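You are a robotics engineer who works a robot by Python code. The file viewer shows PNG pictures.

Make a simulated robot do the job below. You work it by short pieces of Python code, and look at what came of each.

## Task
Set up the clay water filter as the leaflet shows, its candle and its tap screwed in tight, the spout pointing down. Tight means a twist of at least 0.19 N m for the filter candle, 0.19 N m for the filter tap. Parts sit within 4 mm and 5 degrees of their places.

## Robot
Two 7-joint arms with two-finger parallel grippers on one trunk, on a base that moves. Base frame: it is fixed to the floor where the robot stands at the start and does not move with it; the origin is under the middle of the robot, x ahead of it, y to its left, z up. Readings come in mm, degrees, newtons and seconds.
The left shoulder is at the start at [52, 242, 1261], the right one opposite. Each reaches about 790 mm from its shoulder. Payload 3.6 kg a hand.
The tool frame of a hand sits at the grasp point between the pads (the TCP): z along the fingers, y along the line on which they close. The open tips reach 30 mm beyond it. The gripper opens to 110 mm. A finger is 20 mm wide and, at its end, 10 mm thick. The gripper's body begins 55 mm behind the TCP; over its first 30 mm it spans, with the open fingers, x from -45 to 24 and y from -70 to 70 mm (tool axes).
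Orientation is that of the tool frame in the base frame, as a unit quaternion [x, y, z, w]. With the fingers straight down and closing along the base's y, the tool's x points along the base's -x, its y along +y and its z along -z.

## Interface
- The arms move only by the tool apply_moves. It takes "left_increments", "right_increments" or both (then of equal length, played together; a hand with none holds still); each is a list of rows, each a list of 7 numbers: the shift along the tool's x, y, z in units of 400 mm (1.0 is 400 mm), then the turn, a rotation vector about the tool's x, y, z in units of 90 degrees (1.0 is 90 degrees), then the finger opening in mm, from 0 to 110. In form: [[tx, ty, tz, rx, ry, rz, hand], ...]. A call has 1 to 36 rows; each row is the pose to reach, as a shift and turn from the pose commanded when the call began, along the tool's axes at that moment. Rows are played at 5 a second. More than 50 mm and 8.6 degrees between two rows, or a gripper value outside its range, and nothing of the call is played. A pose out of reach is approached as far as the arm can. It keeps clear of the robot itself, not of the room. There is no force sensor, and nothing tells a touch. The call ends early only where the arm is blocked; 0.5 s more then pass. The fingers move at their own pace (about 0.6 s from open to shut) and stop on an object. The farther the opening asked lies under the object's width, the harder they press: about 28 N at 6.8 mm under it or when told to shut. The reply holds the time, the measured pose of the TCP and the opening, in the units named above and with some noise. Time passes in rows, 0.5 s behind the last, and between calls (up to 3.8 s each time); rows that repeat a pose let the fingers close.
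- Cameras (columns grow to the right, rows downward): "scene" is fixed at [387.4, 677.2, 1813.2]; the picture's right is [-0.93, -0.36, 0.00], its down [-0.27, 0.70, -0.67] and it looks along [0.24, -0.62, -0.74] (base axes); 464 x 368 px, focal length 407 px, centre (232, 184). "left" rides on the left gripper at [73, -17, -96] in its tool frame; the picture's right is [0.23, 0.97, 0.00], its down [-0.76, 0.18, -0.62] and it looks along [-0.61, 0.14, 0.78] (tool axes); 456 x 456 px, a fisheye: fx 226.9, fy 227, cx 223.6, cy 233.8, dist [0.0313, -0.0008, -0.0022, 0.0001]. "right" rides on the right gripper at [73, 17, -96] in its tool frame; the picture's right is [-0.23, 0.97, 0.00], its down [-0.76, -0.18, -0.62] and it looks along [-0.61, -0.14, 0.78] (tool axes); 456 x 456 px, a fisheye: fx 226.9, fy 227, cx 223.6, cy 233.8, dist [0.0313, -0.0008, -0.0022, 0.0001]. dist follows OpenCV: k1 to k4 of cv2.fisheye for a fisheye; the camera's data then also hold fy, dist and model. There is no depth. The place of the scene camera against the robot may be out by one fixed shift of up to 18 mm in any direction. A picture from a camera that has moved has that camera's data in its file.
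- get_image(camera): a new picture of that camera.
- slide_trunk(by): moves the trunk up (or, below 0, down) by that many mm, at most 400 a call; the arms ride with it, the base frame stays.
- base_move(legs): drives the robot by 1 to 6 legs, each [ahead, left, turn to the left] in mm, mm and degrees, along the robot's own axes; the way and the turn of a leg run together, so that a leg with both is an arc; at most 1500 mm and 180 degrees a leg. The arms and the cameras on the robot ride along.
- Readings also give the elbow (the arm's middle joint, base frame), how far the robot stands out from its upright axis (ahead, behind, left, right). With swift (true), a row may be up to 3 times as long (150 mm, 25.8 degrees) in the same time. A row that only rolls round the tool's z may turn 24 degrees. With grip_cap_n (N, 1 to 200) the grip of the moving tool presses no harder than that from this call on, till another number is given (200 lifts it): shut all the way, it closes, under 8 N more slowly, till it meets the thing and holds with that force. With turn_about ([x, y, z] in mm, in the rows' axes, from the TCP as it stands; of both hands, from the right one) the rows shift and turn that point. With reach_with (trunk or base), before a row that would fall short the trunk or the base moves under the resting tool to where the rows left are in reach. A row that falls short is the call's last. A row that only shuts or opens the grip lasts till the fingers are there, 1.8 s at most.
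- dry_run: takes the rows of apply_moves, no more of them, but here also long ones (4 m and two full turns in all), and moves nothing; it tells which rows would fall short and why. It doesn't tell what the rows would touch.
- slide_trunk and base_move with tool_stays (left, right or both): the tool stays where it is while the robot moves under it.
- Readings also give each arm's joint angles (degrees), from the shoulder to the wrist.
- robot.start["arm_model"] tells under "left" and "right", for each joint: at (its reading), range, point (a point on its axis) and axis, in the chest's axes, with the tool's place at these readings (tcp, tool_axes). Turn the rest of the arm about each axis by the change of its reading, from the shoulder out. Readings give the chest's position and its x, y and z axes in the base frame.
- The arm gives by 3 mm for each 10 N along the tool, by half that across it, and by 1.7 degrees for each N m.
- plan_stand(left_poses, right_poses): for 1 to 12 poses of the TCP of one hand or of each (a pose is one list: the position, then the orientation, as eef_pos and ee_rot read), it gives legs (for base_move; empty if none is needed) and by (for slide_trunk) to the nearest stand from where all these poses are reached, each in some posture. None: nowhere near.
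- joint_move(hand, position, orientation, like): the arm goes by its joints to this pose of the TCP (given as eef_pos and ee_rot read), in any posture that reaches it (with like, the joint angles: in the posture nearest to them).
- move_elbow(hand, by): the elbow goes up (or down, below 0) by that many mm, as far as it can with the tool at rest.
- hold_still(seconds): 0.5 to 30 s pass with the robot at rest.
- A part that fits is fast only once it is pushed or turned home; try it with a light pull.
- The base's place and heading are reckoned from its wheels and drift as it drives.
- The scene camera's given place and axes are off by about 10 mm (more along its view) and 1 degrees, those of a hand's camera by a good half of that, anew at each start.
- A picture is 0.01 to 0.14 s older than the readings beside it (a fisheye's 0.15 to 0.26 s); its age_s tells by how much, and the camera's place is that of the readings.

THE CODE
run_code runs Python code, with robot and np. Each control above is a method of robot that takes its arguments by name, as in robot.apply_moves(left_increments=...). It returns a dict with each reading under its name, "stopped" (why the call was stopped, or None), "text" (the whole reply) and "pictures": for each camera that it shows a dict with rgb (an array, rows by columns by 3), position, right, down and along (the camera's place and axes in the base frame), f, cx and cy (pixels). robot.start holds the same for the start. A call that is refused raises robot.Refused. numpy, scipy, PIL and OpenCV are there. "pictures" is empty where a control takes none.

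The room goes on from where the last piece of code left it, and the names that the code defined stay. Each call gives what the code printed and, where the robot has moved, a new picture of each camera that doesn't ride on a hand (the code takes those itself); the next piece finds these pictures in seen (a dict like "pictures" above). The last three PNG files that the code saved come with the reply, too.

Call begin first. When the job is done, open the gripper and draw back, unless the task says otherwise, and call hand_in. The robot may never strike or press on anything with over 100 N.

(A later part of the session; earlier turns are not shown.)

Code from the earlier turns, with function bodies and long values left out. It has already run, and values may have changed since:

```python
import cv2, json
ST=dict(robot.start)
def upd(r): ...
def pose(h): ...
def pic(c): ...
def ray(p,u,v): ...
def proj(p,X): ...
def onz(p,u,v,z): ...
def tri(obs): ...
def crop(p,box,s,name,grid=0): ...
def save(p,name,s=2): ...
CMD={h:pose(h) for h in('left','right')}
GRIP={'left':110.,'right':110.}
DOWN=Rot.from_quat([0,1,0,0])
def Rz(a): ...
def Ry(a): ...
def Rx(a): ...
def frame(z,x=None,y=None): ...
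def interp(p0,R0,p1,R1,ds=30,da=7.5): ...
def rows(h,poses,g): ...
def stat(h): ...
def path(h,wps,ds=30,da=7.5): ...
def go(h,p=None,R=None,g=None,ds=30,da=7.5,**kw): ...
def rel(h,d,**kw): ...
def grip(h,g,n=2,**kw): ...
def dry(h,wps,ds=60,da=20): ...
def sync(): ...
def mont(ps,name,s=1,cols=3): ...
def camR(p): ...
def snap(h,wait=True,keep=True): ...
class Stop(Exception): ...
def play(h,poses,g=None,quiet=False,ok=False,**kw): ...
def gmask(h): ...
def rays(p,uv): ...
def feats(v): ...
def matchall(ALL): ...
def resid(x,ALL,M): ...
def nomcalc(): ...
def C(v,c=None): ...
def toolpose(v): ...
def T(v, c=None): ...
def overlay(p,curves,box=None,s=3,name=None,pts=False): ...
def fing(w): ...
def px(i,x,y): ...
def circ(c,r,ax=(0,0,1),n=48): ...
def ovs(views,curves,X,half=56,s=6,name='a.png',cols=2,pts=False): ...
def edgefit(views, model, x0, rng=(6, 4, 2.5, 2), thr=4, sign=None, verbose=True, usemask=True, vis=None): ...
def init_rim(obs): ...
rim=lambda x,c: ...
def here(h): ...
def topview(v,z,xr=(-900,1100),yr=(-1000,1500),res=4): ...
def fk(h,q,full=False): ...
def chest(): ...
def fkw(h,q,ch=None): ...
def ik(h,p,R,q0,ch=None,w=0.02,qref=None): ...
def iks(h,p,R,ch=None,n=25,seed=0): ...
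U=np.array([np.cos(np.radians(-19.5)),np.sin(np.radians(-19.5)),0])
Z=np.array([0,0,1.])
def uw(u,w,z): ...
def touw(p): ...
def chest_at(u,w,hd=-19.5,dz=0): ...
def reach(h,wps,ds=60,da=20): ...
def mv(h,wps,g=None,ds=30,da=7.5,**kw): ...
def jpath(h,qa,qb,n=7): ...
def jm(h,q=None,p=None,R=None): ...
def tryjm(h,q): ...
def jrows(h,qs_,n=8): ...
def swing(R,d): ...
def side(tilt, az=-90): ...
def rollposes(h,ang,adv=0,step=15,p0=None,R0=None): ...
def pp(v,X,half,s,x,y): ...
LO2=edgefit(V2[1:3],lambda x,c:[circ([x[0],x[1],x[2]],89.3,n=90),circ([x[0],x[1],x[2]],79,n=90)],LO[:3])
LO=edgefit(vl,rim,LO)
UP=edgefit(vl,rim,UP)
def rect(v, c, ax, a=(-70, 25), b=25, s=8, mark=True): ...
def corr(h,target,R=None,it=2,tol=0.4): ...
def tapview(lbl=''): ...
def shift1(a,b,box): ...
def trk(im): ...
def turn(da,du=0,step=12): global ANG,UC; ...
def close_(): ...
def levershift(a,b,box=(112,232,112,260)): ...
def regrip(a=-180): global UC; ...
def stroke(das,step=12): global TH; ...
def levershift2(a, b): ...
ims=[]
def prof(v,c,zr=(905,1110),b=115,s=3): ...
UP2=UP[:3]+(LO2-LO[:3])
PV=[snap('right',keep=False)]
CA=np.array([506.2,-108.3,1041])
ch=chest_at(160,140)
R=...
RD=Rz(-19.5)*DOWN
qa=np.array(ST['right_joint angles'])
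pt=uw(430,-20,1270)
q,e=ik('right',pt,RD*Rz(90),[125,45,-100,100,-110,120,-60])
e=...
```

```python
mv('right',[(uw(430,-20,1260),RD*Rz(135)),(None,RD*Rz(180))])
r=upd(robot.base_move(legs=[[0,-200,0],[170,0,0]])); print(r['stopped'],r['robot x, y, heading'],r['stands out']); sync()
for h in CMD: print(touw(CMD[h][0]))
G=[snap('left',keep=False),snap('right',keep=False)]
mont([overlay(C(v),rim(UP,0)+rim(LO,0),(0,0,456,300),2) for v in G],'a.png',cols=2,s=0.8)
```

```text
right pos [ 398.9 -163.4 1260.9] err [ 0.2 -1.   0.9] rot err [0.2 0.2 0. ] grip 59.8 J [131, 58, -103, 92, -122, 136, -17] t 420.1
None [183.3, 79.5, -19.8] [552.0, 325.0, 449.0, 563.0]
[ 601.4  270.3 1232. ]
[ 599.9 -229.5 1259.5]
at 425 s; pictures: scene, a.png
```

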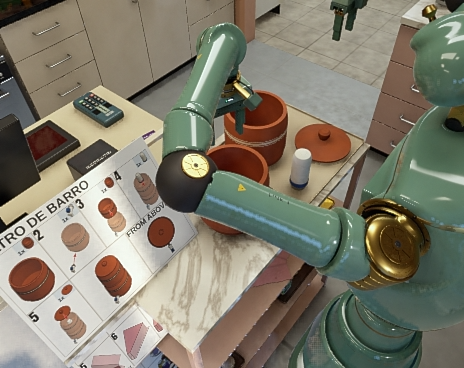

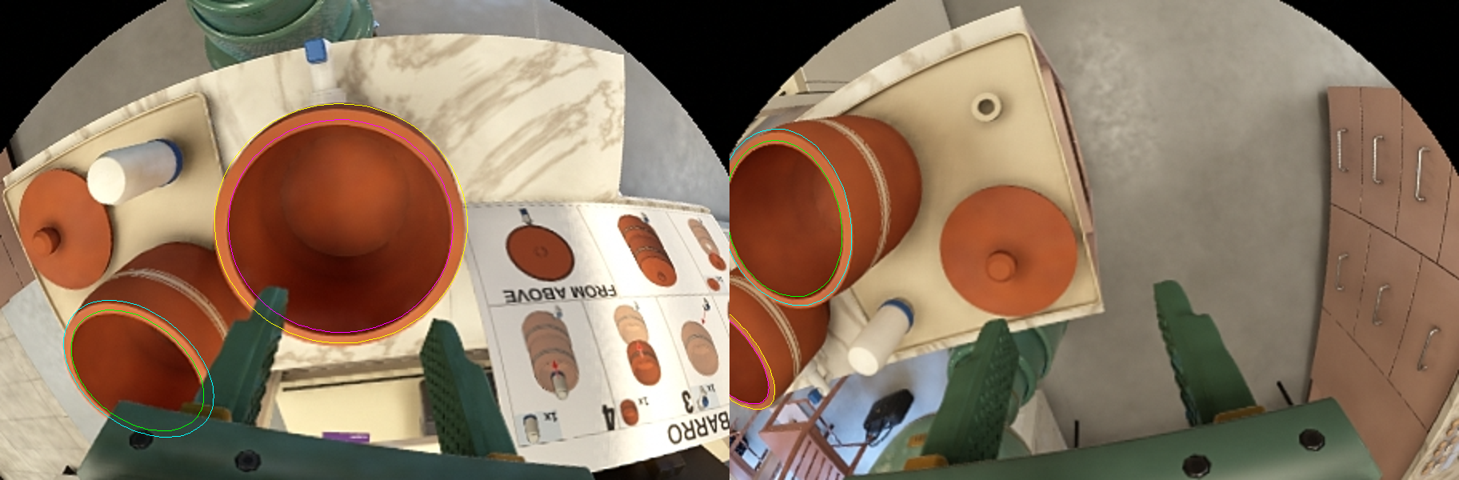

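```python
RL=RD; RR=RD*Rz(180)
cU=UP[:3].copy(); cL=LO[:3].copy()
PVW={}
for nm,c in(('U',cU),('L',cL)):
    PVW['left',nm]=[]
    for off in ((0,82,110),(30,20,90)):
        mv('left',[(c+uw(*off),RL)],g=40,quiet=True); PVW['left',nm].append(snap('left',keep=False))
mv('left',[(uw(560,430,1230),RL)])
for nm,c in(('L',cL),('U',cU)):
    PVW['right',nm]=[]
    for off in ((-30,-20,90),(0,-82,110)):
        mv('right',[(c+uw(*off),RR)],g=40,quiet=True); PVW['right',nm].append(snap('right',keep=False))
stat('right')
FIT={};ims=[]
for k,vs in PVW.items():
    r=(UP if k[1]=='U' else LO)
    m=lambda x,c:[circ(x[:3],r[3],n=90),circ(x[:3],r[4],n=90)]
    FIT[k]=edgefit(vs,m,r[:3],usemask=False,verbose=False); print(k,touw(FIT[k]),[touw(edgefit([v],m,FIT[k],usemask=False,verbose=False,rng=(3,2))) for v in vs])
    ims.append(overlay(C(vs[0]),m(FIT[k],0),(0,0,456,300),2))
mont(ims,'a.png',cols=2,s=0.8)
```

```text
left hand would fall short: row 2 (row 2: joint 2 at its end (1 is at the shoulder); short by 26.0 mm and 0.0 degrees; no clear posture reaches the last pose from here; it does with the base 100.0 mm ahead and 0.0 to the left; it does with the tool turned by [-10.0, -28.0, 0.0] degrees about the base axes; with reach_with the robot looks for a place from which the rows are in reach)
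Traceback (most recent call last):
  File "code70", line 8, in <module>
    mv('left',[(c+uw(*off),RL)],g=40,quiet=True); PVW['left',nm].append(snap('left',keep=False))
    ~~^^^^^^^^^^^^^^^^^^^^^^^^^^^^^^^^^^^^^^^^^^
  File "code25", line 8, in mv
    if not reach(h,wps): raise Stop('dry run')
                         ^^^^^^^^^^^^^^^^^^^^^
Stop: dry run
at 428 s; pictures: scene
```

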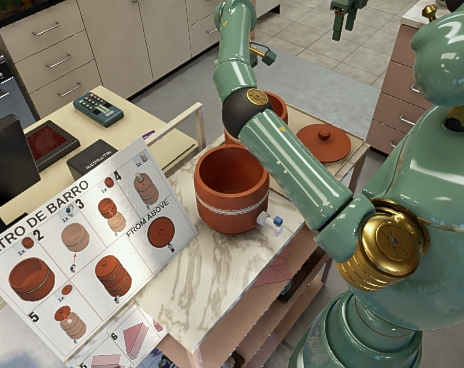

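```python
stat('left')
PVW={}
for nm,c in(('U',cU),('L',cL)):
    PVW['left',nm]=[]
    for off in ((0,82,110),(-20,50,80)):
        mv('left',[(c+uw(*off),RL)],g=40,quiet=True); PVW['left',nm].append(snap('left',keep=False))
mv('left',[(uw(560,430,1230),RL)])
for nm,c in(('L',cL),('U',cU)):
    PVW['right',nm]=[]
    for off in ((-20,-50,80),(0,-82,110)):
        mv('right',[(c+uw(*off),RR)],g=40,quiet=True); PVW['right',nm].append(snap('right',keep=False))
stat('right')
FIT={};ims=[]
for k,vs in PVW.items():
    r=(UP if k[1]=='U' else LO)
    m=lambda x,c:[circ(x[:3],r[3],n=90),circ(x[:3],r[4],n=90)]
    FIT[k]=edgefit(vs,m,r[:3],usemask=False,verbose=False); print(k,touw(FIT[k]),[touw(edgefit([v],m,FIT[k],usemask=False,verbose=False,rng=(3,2))) for v in vs])
    ims.append(overlay(C(vs[0]),m(FIT[k],0),(0,0,456,300),2))
mont(ims,'a.png',cols=2,s=0.8)
```

```text
left pos [ 694.2 -121.2 1197.2] err [ 0.1  0.8 -1.7] rot err [ 0.1 -0.   0.2] grip 40.0 J [114, -4, -99, 49, 150, -117, 91] t 427.7
left pos [ 671.   222.2 1231.6] err [-0.4  3.8  1.6] rot err [0.  0.  0.2] grip 40.0 J [132, 59, -105, 109, 156, -124, 93] t 435.8
right pos [ 637.3 -274.9 1199.4] err [-2.   1.7  0.5] rot err [ 0.1 -0.1  0. ] grip 39.9 J [114, 29, -96, 75, -116, 120, 5] t 445.1
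('left', 'U') [ 696.7   34.6 1089.7] [array([ 696.9,   34.7, 1089.7]), array([ 696.5,   34.6, 1089.7])]
('left', 'L') [ 600.4  260.7 1089.9] [array([ 600.3,  261.2, 1090. ]), array([ 600.8,  259.2, 1090.9])]
('right', 'L') [ 595.6  259.3 1090.1] [array([ 595.4,  258.9, 1089.9]), array([ 595.8,  260. , 1090.1])]
('right', 'U') [ 692.1   35.  1088.7] [array([ 690.1,   36.2, 1089.4]), array([ 692.3,   35.1, 1088.3])]
at 445 s; pictures: scene, a.png
```

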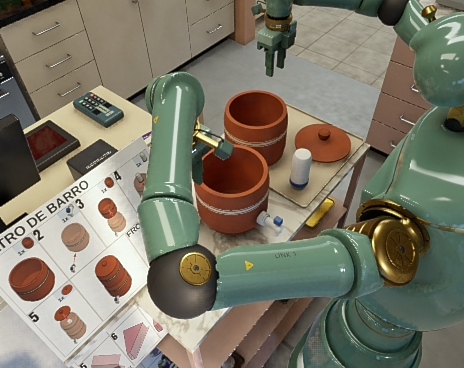

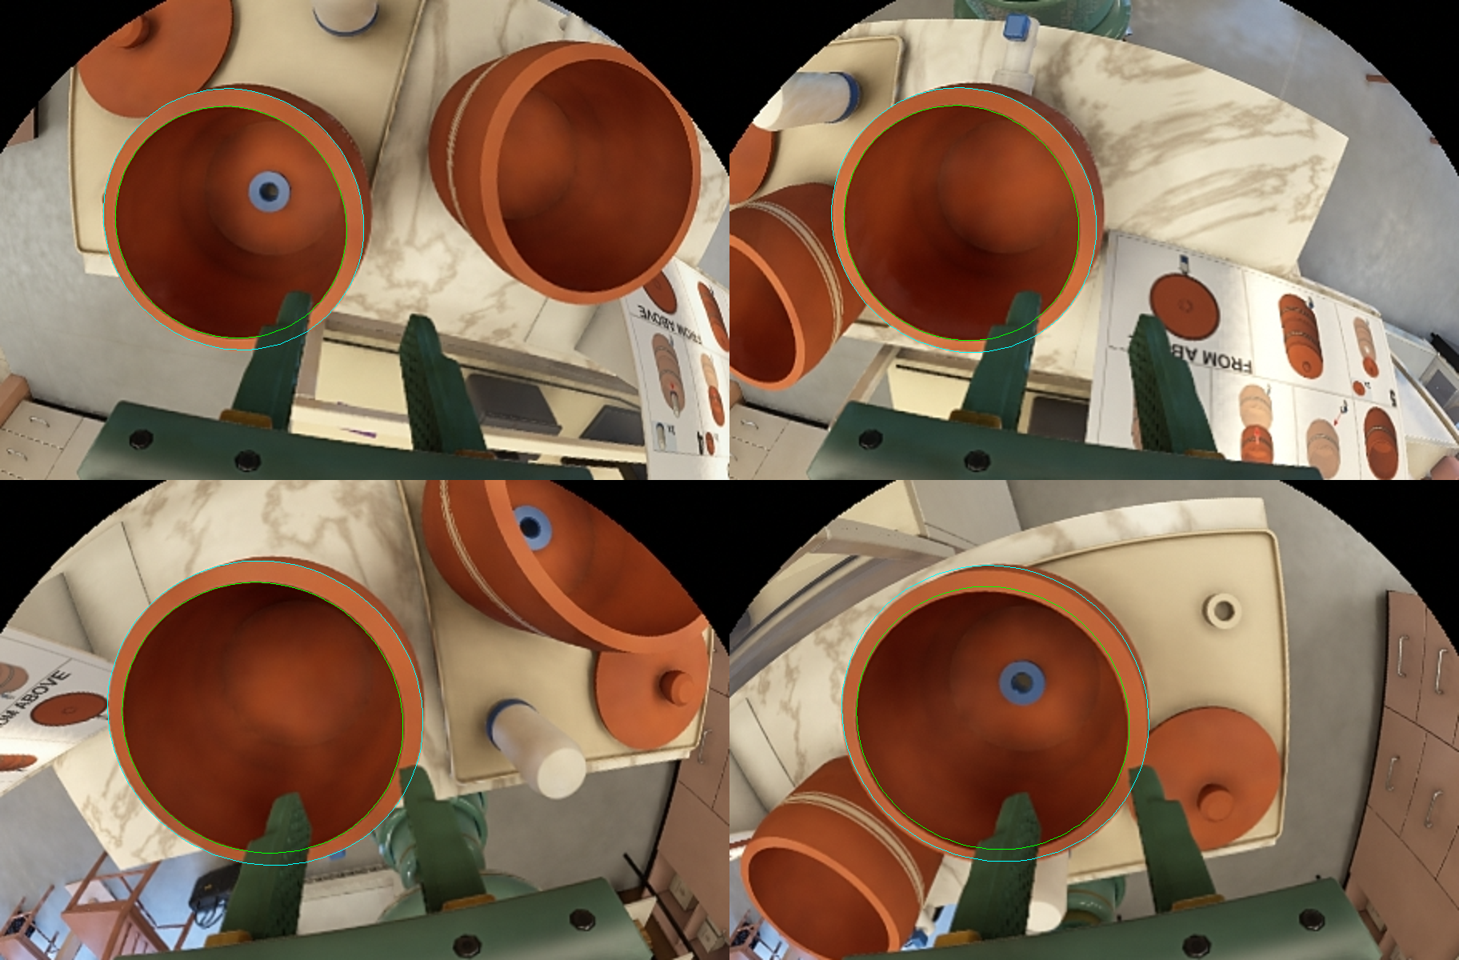

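```python
cU=uw(694.4,34.8,1089.2); cL=uw(598,260.2,1090)
def rows2(dlist,gl,gr):
    L=[(CMD['left'][0]+d,CMD['left'][1]) for d in dlist]; R=[(CMD['right'][0]+d,CMD['right'][1]) for d in dlist]
    return L,R,dict(left_increments=rows('left',L,gl),right_increments=rows('right',R,gr))
def both(wps,g=None,ds=15,dry_only=False,check=True,**kw):
    # wps: cumulative shifts from now
    d=[];p=np.zeros(3)
    for q in wps:
        q=np.array(q,float); n=max(1,int(np.ceil(np.linalg.norm(q-p)/ds))); d+=[p+(q-p)*i/n for i in range(1,n+1)]; p=q
    assert len(d)<=36,len(d)
    gl=GRIP['left'] if g is None else g; gr=GRIP['right'] if g is None else g
    L,R,a=rows2(d,gl,gr)
    if check or dry_only:
        r=robot.dry_run(**a)
        if dry_only: print(r['text']); return
        if 'every row is in reach' not in r['text']: print(r['text']); raise Stop('dry')
    r=upd(robot.apply_moves(**a,**kw)); CMD['left']=L[-1];CMD['right']=R[-1]; GRIP['left']=gl;GRIP['right']=gr
    stat('left');stat('right')
    if r['stopped'] or 'short' in r['text']: print(r['text']); sync(); raise Stop(r['stopped'])
mv('right',[(cU+uw(0,-85,70),RR)],g=40)
mv('left',[(cU+uw(0,160,110),RL),(cU+uw(0,85,70),RL)],g=40)
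D=cL-cU; D[2]=0
both([[0,0,-73],[0,0,120],D+[0,0,120],D+[0,0,85]],ds=30,dry_only=True)
G=[snap('left',keep=False),snap('right',wait=False,keep=False)]
for v in G: print(touw(toolpose(v)[0]-cU))
mont(G,'a.png',cols=2,s=1.5)
```

```text
right pos [ 635.8 -278.9 1160.5] err [-2.   0.2  1.3] rot err [ 0.1 -0.1 -0.1] grip 39.9 J [109, 31, -95, 78, -117, 116, 9] t 446.0
left pos [ 695.4 -118.1 1156.6] err [ 0.8  0.8 -2.6] rot err [ 0.1 -0.   0.2] grip 40.0 J [111, -2, -100, 54, 145, -111, 90] t 449.2
every row is in reach
[ 1.8 85.5 67.8]
[ -3.8 -83.9  69.1]
at 450 s; pictures: scene, a.png
```

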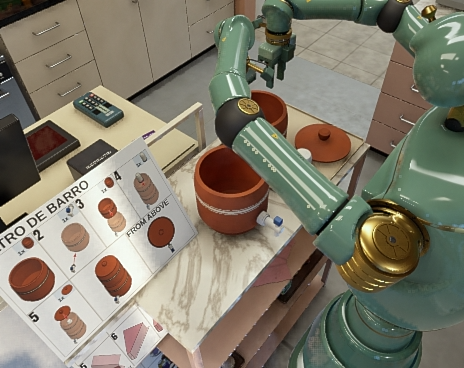

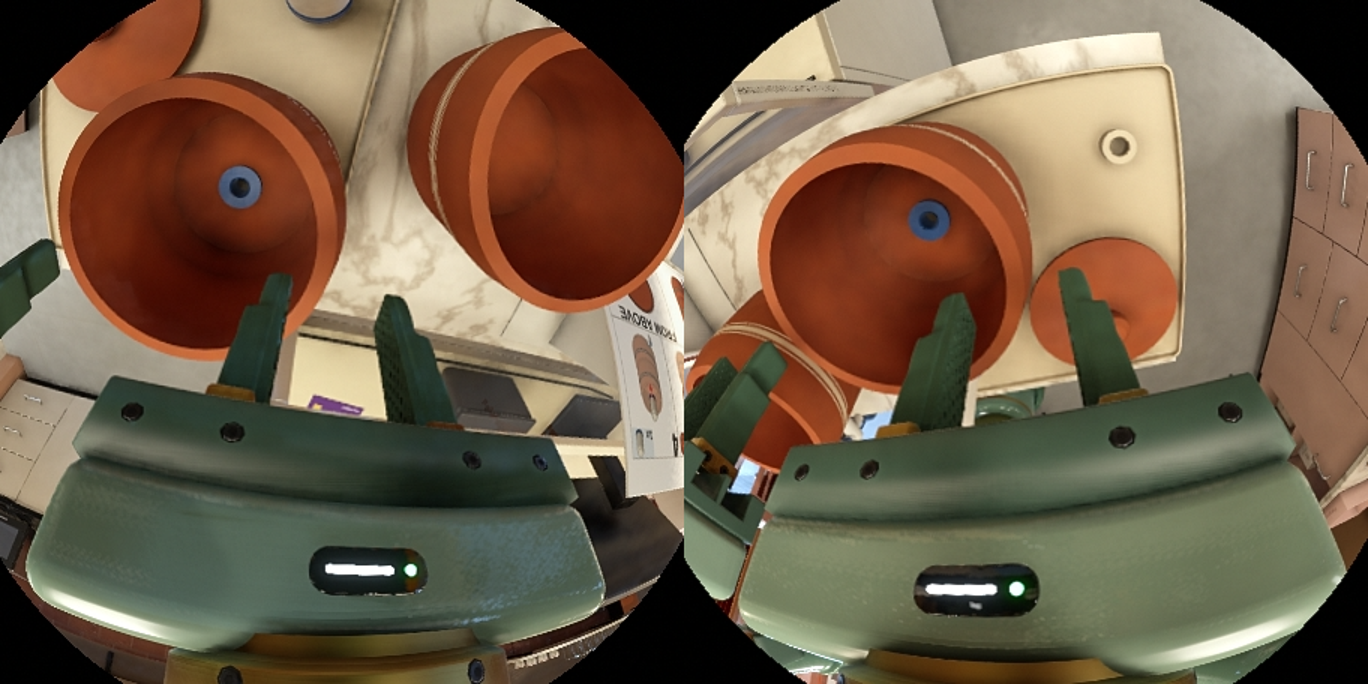

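```python
rel('left',uw(-1.3,-0.5,2),quiet=True); rel('right',uw(2.8,-0.8,0),quiet=True)
both([[0,0,-73]],ds=12)
G=[snap('left',keep=False),snap('right',wait=False,keep=False)]
for v in G: print(touw(toolpose(v)[0]-cU))
mont([overlay(C(v),[],(60,60,400,300),2) for v in G],'a.png',cols=2)
```

```text
left pos [ 692.6 -116.  1087.1] err [-0.6  2.9 -1.1] rot err [ 0.1 -0.   0.2] grip 40.0 J [104, 0, -102, 59, 136, -102, 89] t 452.5
right pos [ 638.7 -281.2 1086.7] err [-1.5 -0.4  0.5] rot err [ 0.1 -0.1  0. ] grip 39.9 J [101, 32, -95, 80, -119, 108, 14] t 452.5
[-2.  86.9 -0.9]
[  0.7 -85.6  -4.6]
at 453 s; pictures: scene, a.png
```

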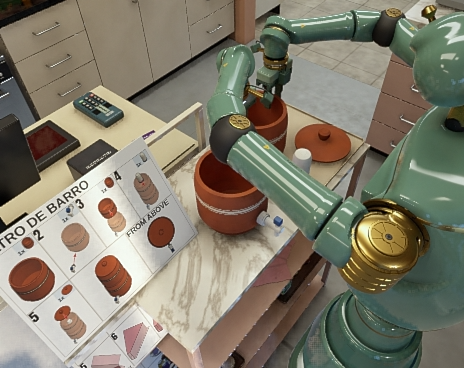

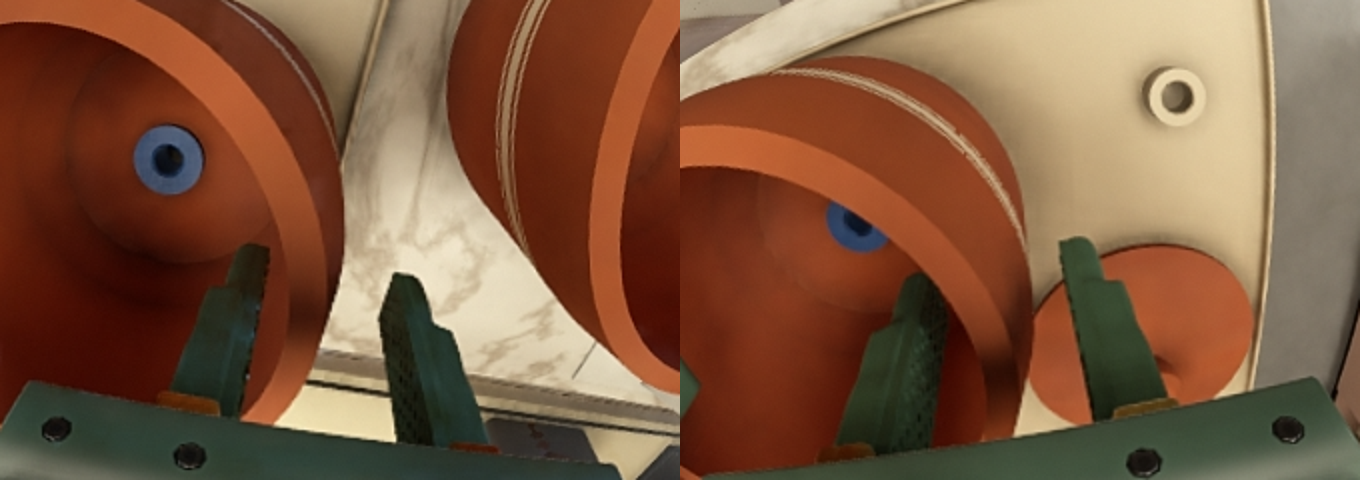

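```python
rel('left',uw(1,-1.5,-1),quiet=True)
both([[0,0,0]],g=24,check=False); both([[0,0,0]]*4,g=0,check=False)
G0=[snap('left',keep=False),snap('right',wait=False,keep=False)]
for v in G0: print(touw(toolpose(v)[0]-cU))
both([[0,0,15]],ds=3)
G1=[snap('left',keep=False),snap('right',wait=False,keep=False)]
for v in G1: print(touw(toolpose(v)[0]-cU))
mont([overlay(C(v),[],(60,60,400,300),2) for v in G0+G1],'a.png',cols=2)
```

```text
left pos [ 693.6 -118.7 1086.2] err [-0.  2. -1.] rot err [ 0.1 -0.   0.2] grip 23.8 J [104, 0, -102, 58, 136, -102, 89] t 454.2
right pos [ 638.9 -281.4 1086.3] err [-1.3 -0.6  0.1] rot err [ 0.2 -0.   0. ] grip 24.0 J [101, 32, -95, 80, -119, 108, 14] t 454.2
left pos [ 693.1 -120.3 1086.3] err [-0.5  0.4 -0.9] rot err [ 1.4 -0.6  0.5] grip 15.8 J [104, -2, -102, 56, 136, -104, 90] t 455.4
right pos [ 638.5 -280.5 1086.1] err [-1.7  0.3 -0.1] rot err [-1.   0.5  0.5] grip 15.7 J [101, 31, -96, 80, -120, 108, 13] t 455.4
[-1.7 83.6 -2.8]
[ -0.4 -83.5  -3.9]
left pos [ 695.5 -119.4 1097.7] err [ 1.9  1.3 -4.5] rot err [ 1.4 -0.5  0.3] grip 15.0 J [105, -2, -102, 56, 138, -105, 90] t 457.2
right pos [ 639.4 -278.9 1097. ] err [-0.8  1.9 -4.2] rot err [-1.2  0.9  0.5] grip 15.7 J [103, 30, -96, 79, -119, 110, 12] t 457.2
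[ 1.1 83.3  7.6]
[  0.5 -84.3   7.1]
at 458 s; pictures: scene, a.png
```

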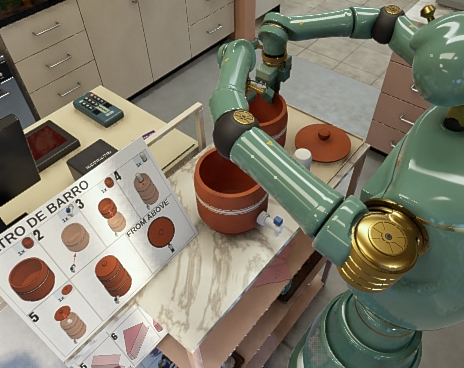

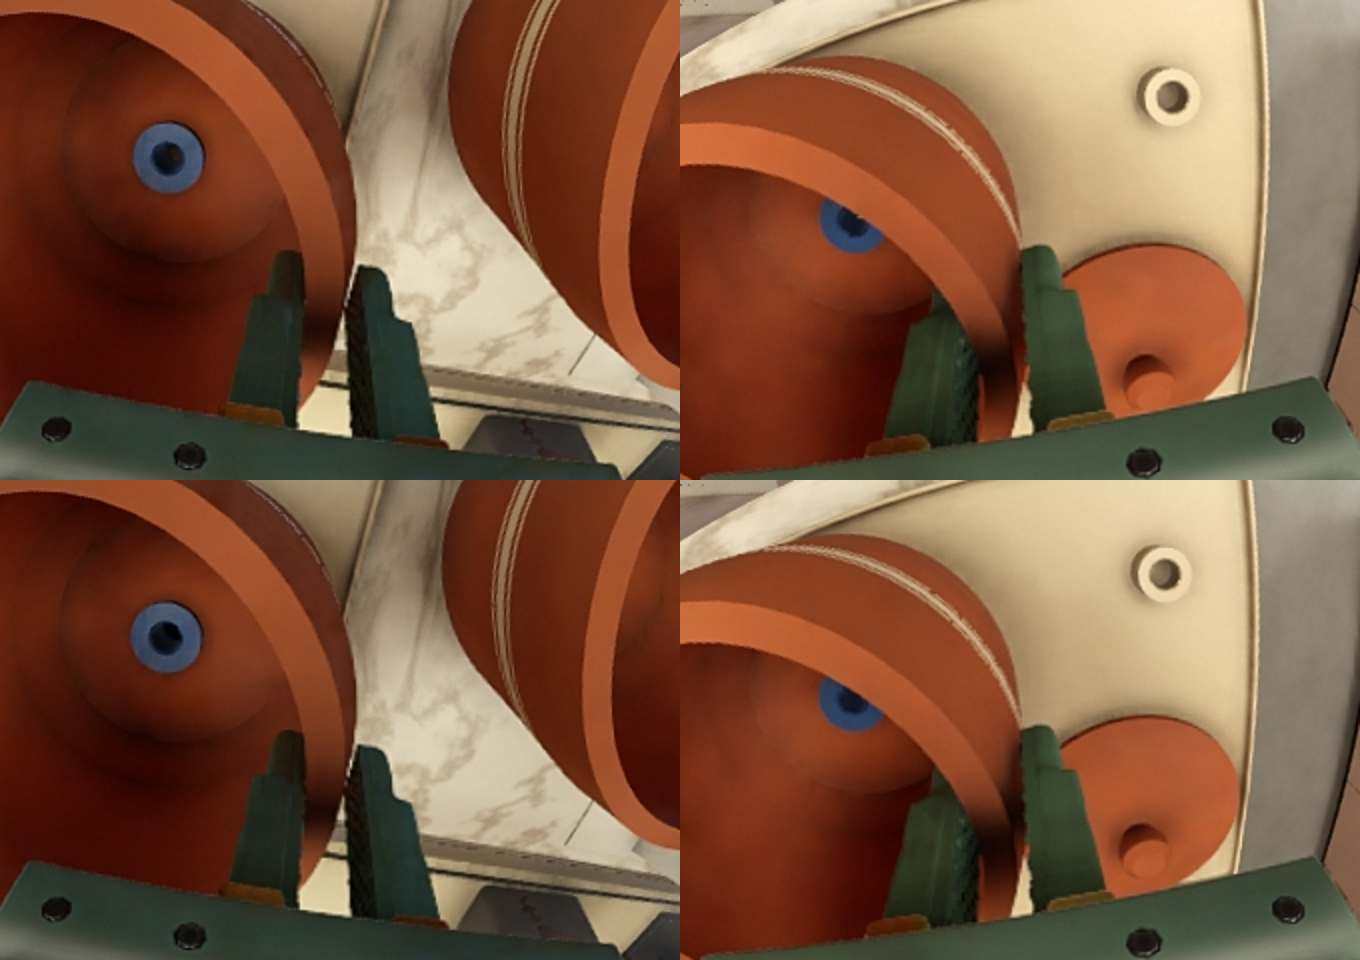

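```python
both([[0,0,185]],ds=12)
G2=[snap('left',keep=False),snap('right',wait=False,keep=False)]
for v in G2: print(touw(toolpose(v)[0]-cU))
mont([overlay(C(v),[],(60,60,400,300),2) for v in G2],'a.png',cols=2)
```

```text
left pos [ 694.2 -119.  1281.8] err [ 0.6  1.7 -5.4] rot err [ 1.6 -0.4  0.5] grip 15.0 J [118, -13, -89, 27, 158, -140, 97] t 461.4
right pos [ 640.8 -278.8 1280.8] err [ 0.6  2.  -5.4] rot err [-1.4  0.9  0.7] grip 15.6 J [124, 23, -100, 63, -116, 132, -9] t 461.4
[  0.3  84.4 191.2]
[  1.3 -83.6 191.2]
at 462 s; pictures: scene, a.png
```

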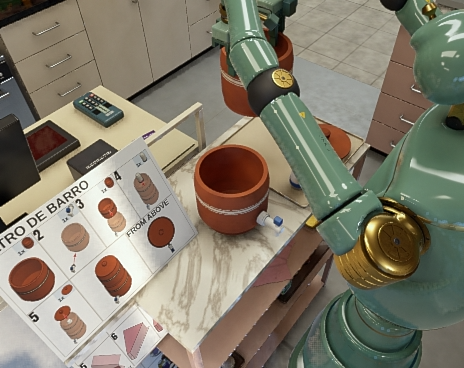

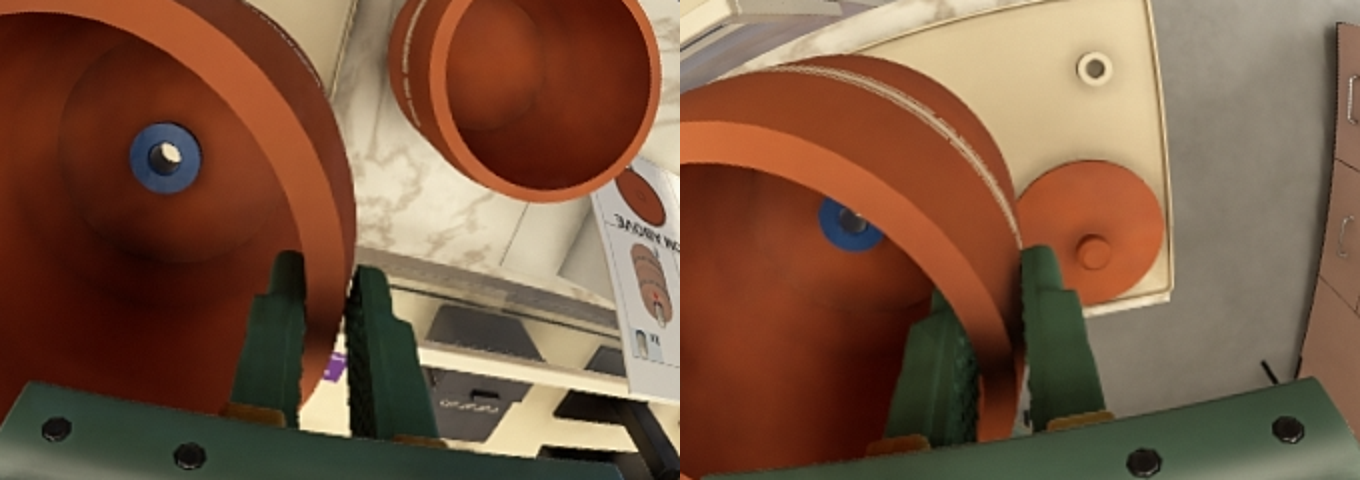

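```python
both([D],ds=12)
G3=[snap('left',keep=False),snap('right',wait=False,keep=False)]
for v in G3: print(touw(toolpose(v)[0]-cL))
s=pic('scene'); crop(s,(160,60,330,260),4,'b.png')
mont([overlay(C(v),[],(60,60,400,300),2) for v in G3],'a.png',cols=2)
```

```text
left pos [ 680.1  126.1 1286.7] err [ 2.1  2.1 -0.5] rot err [ 1.7 -0.9  0.3] grip 15.1 J [131, 40, -100, 94, 164, -129, 101] t 466.5
right pos [ 623.8  -32.3 1282.5] err [-0.8  3.9 -3.7] rot err [-1.1  0.8  0.3] grip 15.4 J [122, -1, -88, 65, -113, 130, 22] t 466.5
[  2.2  85.5 195.6]
[ -0.  -82.  191.6]
at 467 s; pictures: scene, b.png, a.png
```

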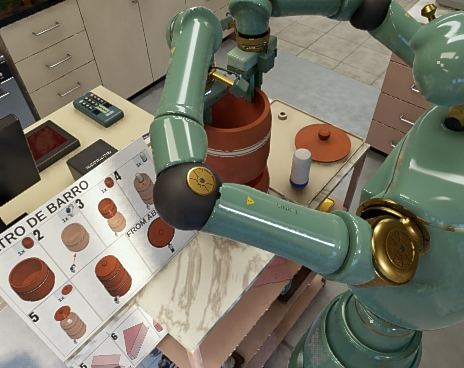

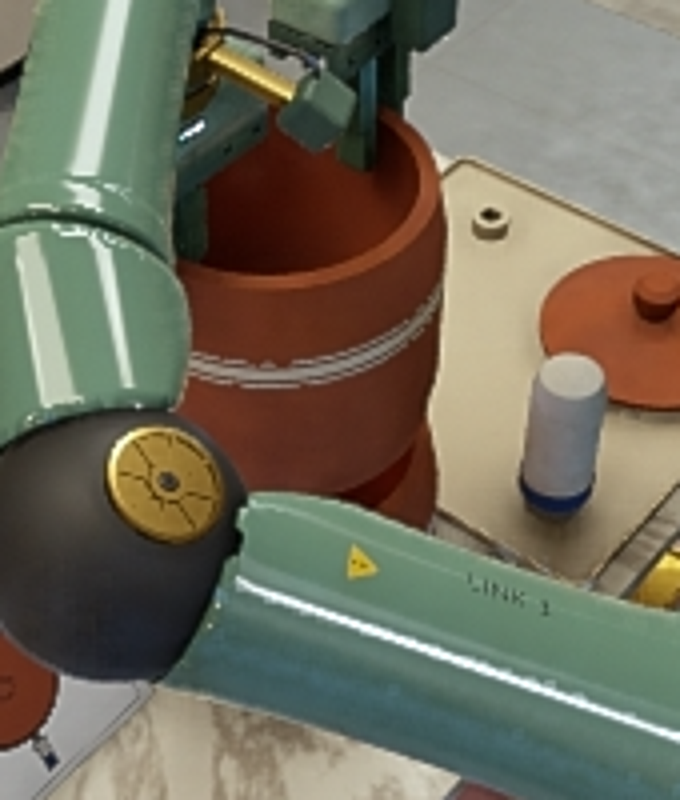

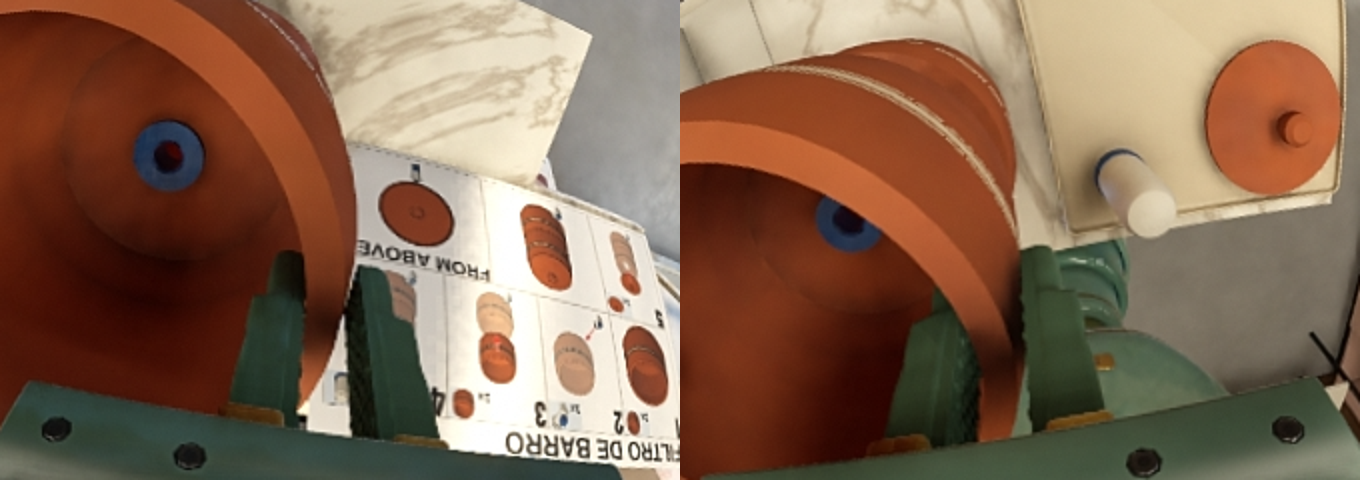

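```python
r=upd(robot.move_elbow(hand='left',by=-40)); print(r['stopped']); stat('left')
both([[0,0,-10]],ds=4)
def ringpos(Gs,x0):
    m=lambda x,c:[circ(x[:3],x[3],n=40)]
    def vis(x,c,k,pl):
        uv=proj(c,pl); cc=proj(c,x[:3])[0]; q=np.round(cc+(uv-cc)*0.8).astype(int); px_=c['rgb'][q[:,1],q[:,0]].astype(int)
        return px_[:,2]>px_[:,0]+10
    return edgefit(Gs,m,x0,usemask=False,rng=(5,3,2),vis=vis,verbose=False)
rg0=ringpos(G0,[cU[0],cU[1],948,19]); print('ring0',touw(rg0[:3]-cU),rg0[3])
def potstate():
    Gs=[snap('left',keep=False),snap('right',wait=False,keep=False)]
    tps=[toolpose(v)[0] for v in Gs]
    print('hands',touw(tps[0]-cL),touw(tps[1]-cL))
    m=(tps[0]+tps[1])/2
    rg=ringpos(Gs,[m[0],m[1],m[2]-138,19]); print('ring vs start+D',touw(rg[:3]-rg0[:3]-D),rg[3])
    return Gs,rg
Gs,rg=potstate()
ovs([C(v) for v in Gs],[circ(rg[:3],rg[3])],rg[:3],40,6,'a.png',2)
```

```text
None
left pos [ 680.1  126.1 1286.8] err [ 2.1  2.1 -0.4] rot err [ 1.7 -0.9  0.3] grip 15.1 J [131, 40, -100, 94, 164, -129, 101] t 467.4
left pos [ 680.5  123.9 1274.3] err [ 2.5 -0.1 -2.9] rot err [ 1.4 -0.7  0.4] grip 15.3 J [130, 40, -99, 95, 162, -128, 101] t 468.4
right pos [ 624.5  -34.3 1273.3] err [-0.1  1.9 -2.9] rot err [-1.2  0.9  0.4] grip 15.4 J [121, -1, -88, 67, -113, 129, 24] t 468.4
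ring0 [  -0.4    0.9 -134.6] 19.57214626462291
hands [ -0.   84.1 185.6] [ -0.6 -83.5 181.9]
ring vs start+D [  1.6   1.  186.9] 19.75170868090813
at 469 s; pictures: scene, a.png
```

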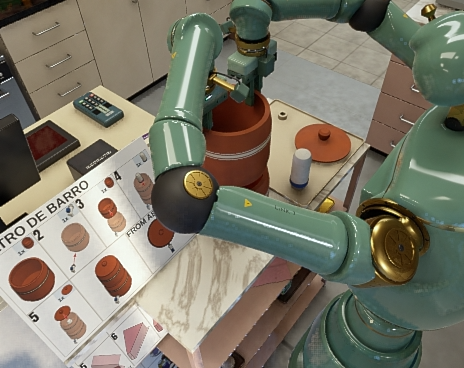

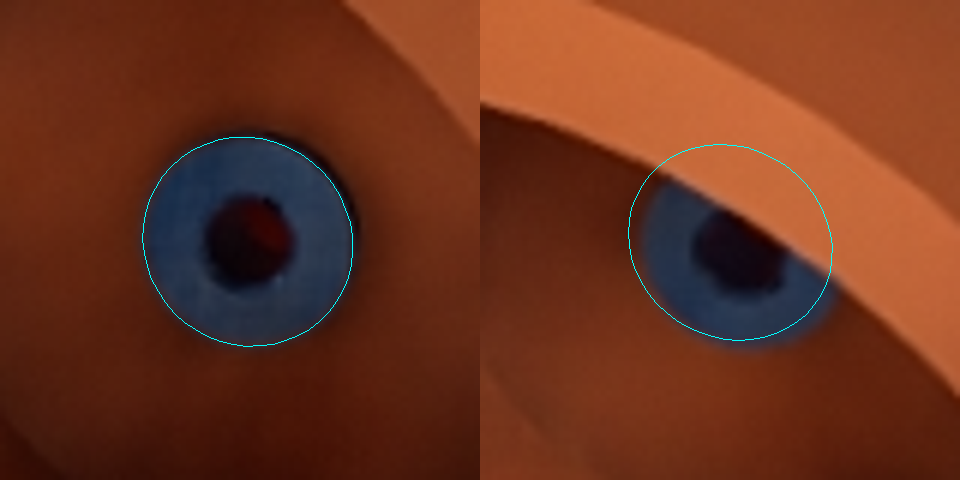

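```python
both([uw(-1.2,-0.6,-13)],ds=4); Gs,rg=potstate()
```

```text
left pos [ 677.1  124.7 1262.1] err [ 0.5  0.9 -2.1] rot err [ 1.5 -0.7  0.5] grip 15.4 J [129, 41, -99, 97, 160, -127, 102] t 470.2
right pos [ 622.5  -34.5 1259.8] err [-0.7  1.8 -3.4] rot err [-1.1  0.8  0.5] grip 15.4 J [120, 0, -86, 69, -115, 129, 25] t 470.2
hands [ -0.9  84.5 172.9] [ -0.9 -83.9 169.5]
ring vs start+D [  0.9   1.9 174.7] 19.731198562877953
at 471 s; pictures: scene
```

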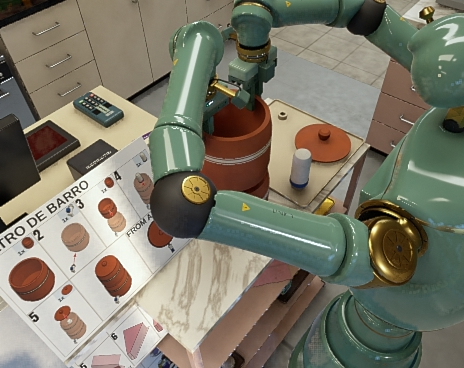

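```python
rel('left',[0,0,-1.7],quiet=True)
both([uw(-0.6,-0.3,-7)],ds=2.5); Gs,rg=potstate()
both([uw(0,0,-5)],ds=2.5); Gs,rg=potstate()
```

```text
left pos [ 676.7  125.4 1253.9] err [ 0.7  1.6 -1.6] rot err [ 1.4 -0.7  0.4] grip 15.4 J [128, 42, -99, 98, 159, -125, 101] t 472.2
right pos [ 623.   -34.8 1251.7] err [ 0.4  1.6 -4.5] rot err [-1.4  0.9  0.5] grip 15.4 J [119, 0, -86, 70, -115, 128, 26] t 472.2
hands [ -0.1  83.8 164.8] [ -2.5 -83.8 161.3]
ring vs start+D [  1.5   1.1 168.4] 19.572036681041975
left pos [ 676.6  125.6 1250.2] err [ 0.6  1.8 -0.3] rot err [ 1.3 -0.7  0.3] grip 15.4 J [127, 42, -99, 99, 158, -125, 101] t 473.6
right pos [ 620.7  -34.8 1246.6] err [-1.9  1.6 -4.6] rot err [-1.4  0.8  0.5] grip 15.1 J [118, 1, -86, 71, -115, 128, 27] t 473.6
hands [ -1.4  83.7 159.7] [ -2.1 -84.6 156.3]
ring vs start+D [  0.6   0.5 160.7] 19.821751416442147
at 474 s; pictures: scene
```

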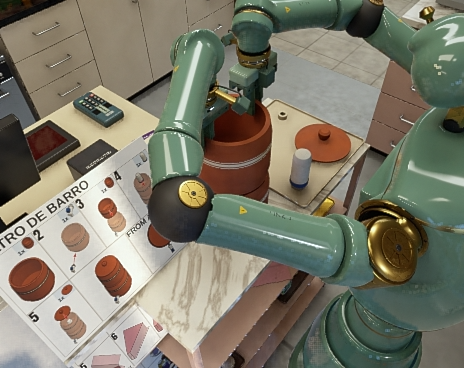

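```python
both([uw(0,0,-4)],ds=2); Gs,rg=potstate()
both([uw(0,0,-3)],ds=2); Gs,rg=potstate()
s=pic('scene'); crop(s,(190,80,300,220),6,'b.png')
```

```text
left pos [ 678.5  124.  1245.5] err [ 2.5  0.2 -1. ] rot err [ 1.3 -0.7  0.3] grip 15.4 J [127, 42, -99, 99, 157, -124, 101] t 474.7
right pos [ 622.   -34.  1243.5] err [-0.6  2.4 -3.7] rot err [-1.4  0.8  0.5] grip 15.1 J [118, 1, -86, 72, -115, 127, 28] t 474.7
hands [ -0.9  85.3 155.1] [ -1.6 -84.1 153.3]
ring vs start+D [  1.1   1.9 155.7] 19.84062180554149
left pos [ 677.7  124.1 1242.9] err [ 1.7  0.3 -0.6] rot err [ 1.5 -0.8  0.4] grip 15.4 J [127, 42, -99, 99, 157, -124, 101] t 476.1
right pos [ 623.2  -34.7 1240.2] err [ 0.6  1.7 -4. ] rot err [-1.4  0.8  0.6] grip 15.1 J [117, 1, -86, 72, -115, 127, 28] t 476.1
hands [ -0.2  84.6 153.2] [ -1.3 -84.5 149.3]
ring vs start+D [  2.2   1.6 154.1] 19.776079583819932
at 477 s; pictures: scene, b.png
```

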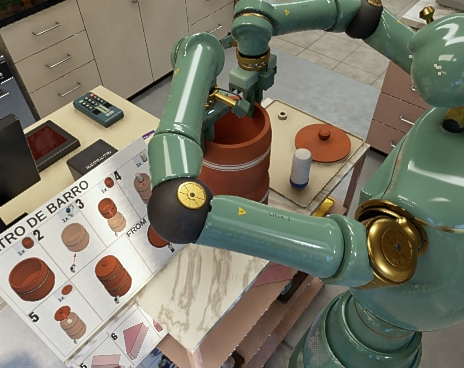

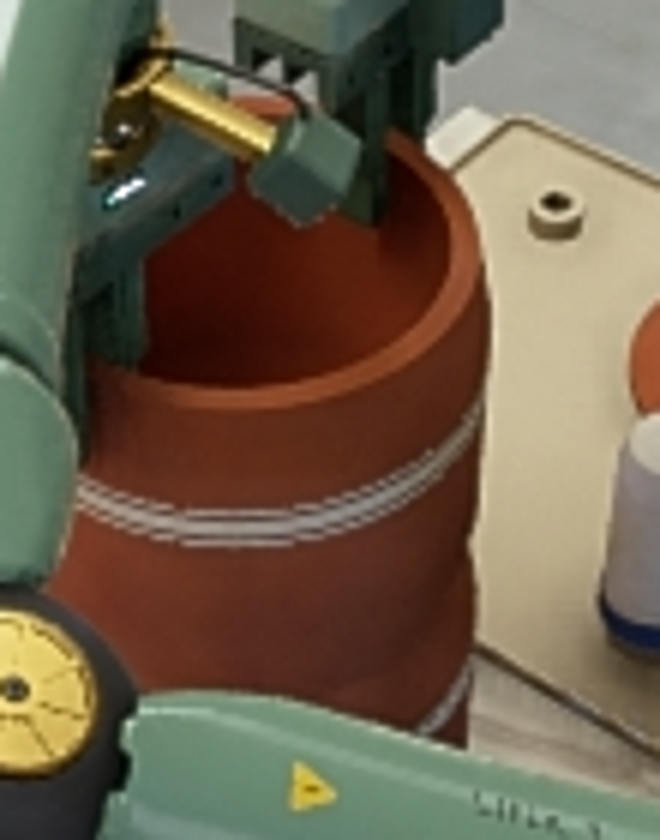

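```python
for k in range(4):
    both([uw(0,0,-3)],ds=1.5); Gs,rg=potstate()
    el=pose('left')[0][2]-CMD['left'][0][2]; er=pose('right')[0][2]-CMD['right'][0][2]
    if el+er>0.5: break
```

```text
left pos [ 676.3  125.  1240.3] err [ 0.3  1.2 -0.2] rot err [ 1.3 -0.6  0.3] grip 15.3 J [126, 42, -99, 100, 157, -124, 101] t 477.1
right pos [ 621.7  -35.  1240.3] err [-0.9  1.4 -0.9] rot err [-1.4  0.8  0.4] grip 15.2 J [117, 1, -86, 72, -115, 127, 28] t 477.1
hands [ -0.5  83.1 152.2] [ -2.9 -82.5 149.1]
ring vs start+D [  0.7   0.2 156.5] 19.56118249986393
left pos [ 676.   125.  1240.3] err [0.  1.2 2.8] rot err [ 1.3 -0.6  0.4] grip 15.3 J [126, 42, -99, 100, 157, -124, 101] t 478.3
right pos [ 621.5  -35.1 1240.3] err [-1.1  1.3  2.1] rot err [-1.3  0.8  0.4] grip 15.3 J [117, 1, -86, 72, -115, 127, 28] t 478.3
hands [ -0.7  83.  152.2] [ -2.9 -82.6 149.1]
ring vs start+D [  0.5   0.  156.3] 19.643760122789793
at 479 s; pictures: scene
```

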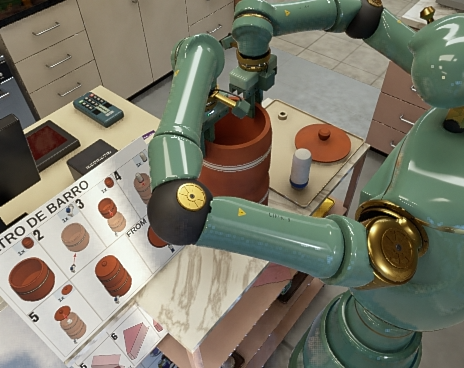

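```python
both([[0,0,1.5]],check=False); both([[0,0,0]]*3,g=40,check=False)
mv('right',[(CMD['right'][0]+[0,0,60],None),(CMD['right'][0]+uw(-20,-120,90),None)],ds=15)
mv('left',[(CMD['left'][0]+[0,0,45],None)],ds=15)
print(reach('left',[(uw(540,480,1290),side(20,-30))]))
```

```text
left pos [ 676.   125.  1240.3] err [0.  1.2 1.3] rot err [ 1.3 -0.6  0.4] grip 15.3 J [126, 42, -99, 100, 157, -124, 101] t 479.0
right pos [ 621.5  -35.1 1240.3] err [-1.1  1.3  0.6] rot err [-1.2  0.9  0.5] grip 15.3 J [117, 1, -86, 72, -115, 127, 28] t 479.0
left pos [ 675.9  126.5 1237.7] err [-0.1  2.7 -1.3] rot err [ 0.   0.  -0.2] grip 40.5 J [125, 43, -98, 100, 156, -122, 100] t 480.3
right pos [ 621.9  -36.5 1240.6] err [-0.7 -0.1  0.9] rot err [-0.  -0.  -0.1] grip 40.4 J [116, 2, -85, 74, -116, 126, 30] t 480.3
right pos [ 561.3 -144.4 1329.2] err [-2.3 -1.6 -0.5] rot err [-0.  -0.1  0. ] grip 40.4 J [128, 21, -86, 84, -112, 137, 17] t 483.2
left pos [ 675.8  125.5 1283.8] err [-0.2  1.7 -0.2] rot err [ 0.   0.  -0.3] grip 40.5 J [131, 41, -99, 95, 163, -127, 100] t 484.2
True
at 484 s; pictures: scene
```

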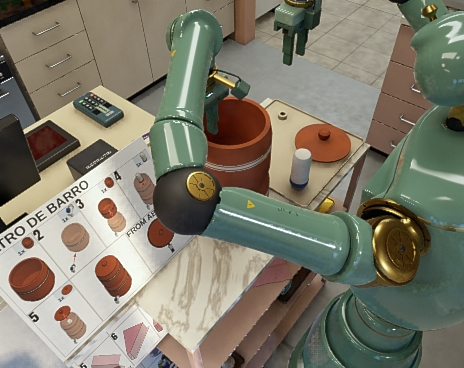

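```python
mv('left',[(uw(598,420,1285),side(5,-10)),(uw(560,500,1250),side(20,-45))],g=90)
mv('left',[(uw(560,500,1130),side(35,-70))])
SV=[snap('left',keep=False)]
mv('right',[(uw(600,0,1300),None)],g=90)
s=pic('scene'); crop(s,(170,80,320,260),5,'b.png')
mont([prof(C(SV[0]),cL,(905,1270),s=2)],'a.png',cols=1)
```

```text
left pos [ 695.6  285.6 1249.7] err [ 0.8  1.2 -0.3] rot err [-0.1 -0.5  0.3] grip 89.8 J [113, 78, -77, 110, 148, -119, 33] t 486.6
left pos [ 694.2  287.3 1128. ] err [-0.6  2.9 -2. ] rot err [ 0.  -0.3  0. ] grip 89.8 J [91, 88, -80, 110, 142, -85, -26] t 488.0
right pos [ 564.7 -200.5 1301.4] err [-0.9 -0.2  1.4] rot err [ 0.   0.1 -0.1] grip 89.7 J [125, 29, -89, 88, -113, 134, 13] t 489.6
at 490 s; pictures: scene, b.png, a.png
```

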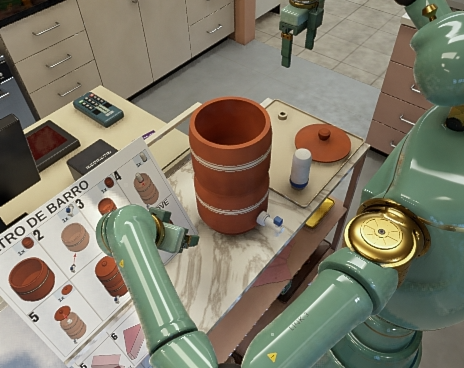

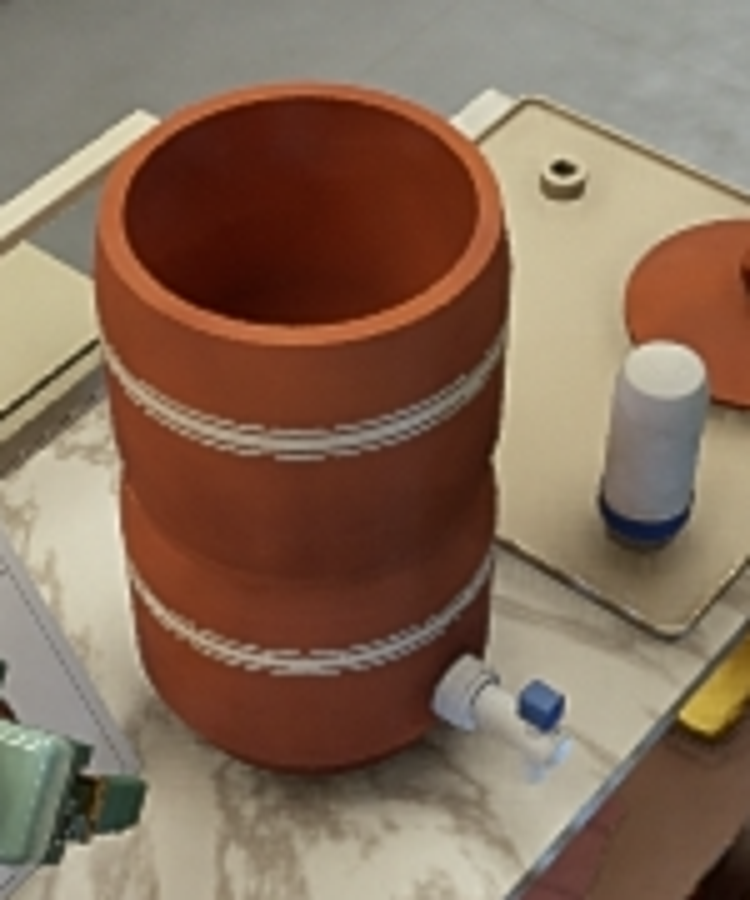

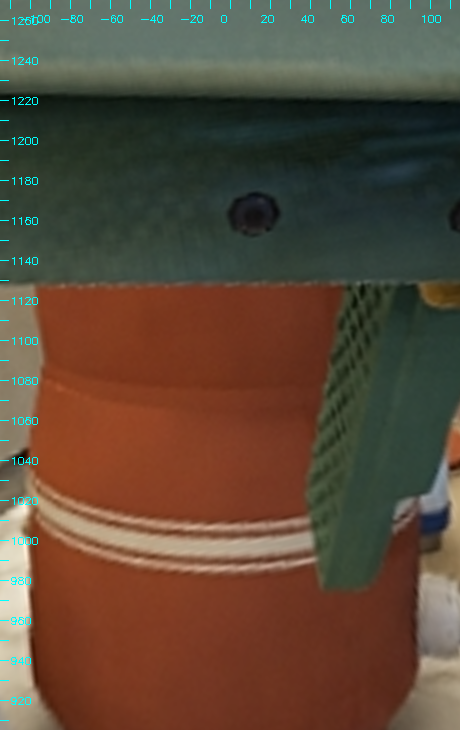

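```python
r=upd(robot.slide_trunk(by=130)); print(r['stopped'],r['chest position'],r['chest axes']); sync()
for h in CMD: print(touw(CMD[h][0]))
cT=np.array([cL[0],cL[1],1243.3])
mv('right',[(uw(598,200,1400),RD*Rz(180)),(cT+[0,0,60],RD*Rz(180))],g=70)
print(touw(np.array(ST['right_elbow'])))
```

```text
None [195.1, 74.2, 1388.0] [[0.9415, -0.3358, -0.0281], [0.3359, 0.9419, -0.0002], [0.0266, -0.0093, 0.9996]]
[ 558.9  501.3 1258.9]
[ 598.3    0.7 1428.7]
right pos [ 649.5   45.4 1305.3] err [-1.1 -0.3  2. ] rot err [ 0.   0.1 -0.1] grip 69.3 J [110, -16, -97, 50, -105, 112, 29] t 495.0
[ 454.     8.8 1475.5]
at 495 s; pictures: scene
```

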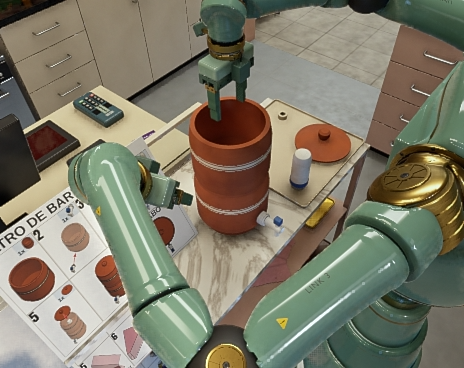

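```python
rel('right',uw(0,-60,25),quiet=True)
r=upd(robot.base_move(legs=[[0,130,0]])); print(r['stopped'],r['robot x, y, heading']); sync()
mv('right',[(cT+[0,0,50],RD*Rz(180))])
RV=[]
def roll_to(h,a,adv=0):
    ps=rollposes(h,a,adv,step=15); return play(h,ps,quiet=True)
roll_to('right',-180); stat('right')
for k in range(4):
    if k: roll_to('right',90)
    RV.append(snap('right',keep=False)); print(touw(toolpose(RV[-1])[0]-CMD['right'][0]),touw(pose('right')[0]-CMD['right'][0]))
stat('right')
mont([overlay(C(v),[circ(cT,87),circ(cT-[0,0,138],19.5)],(80,20,380,260),2) for v in RV],'a.png',cols=2)
```

```text
None [228.5, 199.3, -19.6]
right pos [ 649.6   47.6 1293.1] err [-1.   1.9 -0.2] rot err [ 0.   0.  -0.2] grip 69.3 J [110, 10, -97, 82, -106, 108, 37] t 499.0
right pos [ 649.6   48.8 1292.6] err [-1.   3.1 -0.7] rot err [ 0.2 -0.2 -0.2] grip 69.3 J [115, 9, -105, 83, -96, 100, -142] t 502.9
[-1.7  1.7 -0.8] [-1.9  2.6 -0.7]
[-2.9  2.7  0.2] [-1.8  2.8 -0.7]
[-2.3  4.4 -0. ] [-2.5  3.7 -0.8]
[-0.9  5.1 -2. ] [-1.4  2.6 -1. ]
right pos [ 650.1   48.6 1292.3] err [-0.5  2.9 -1. ] rot err [ 0.  0. -0.] grip 69.3 J [105, 10, -91, 82, -115, 114, 125] t 509.8
at 510 s; pictures: scene, a.png
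```

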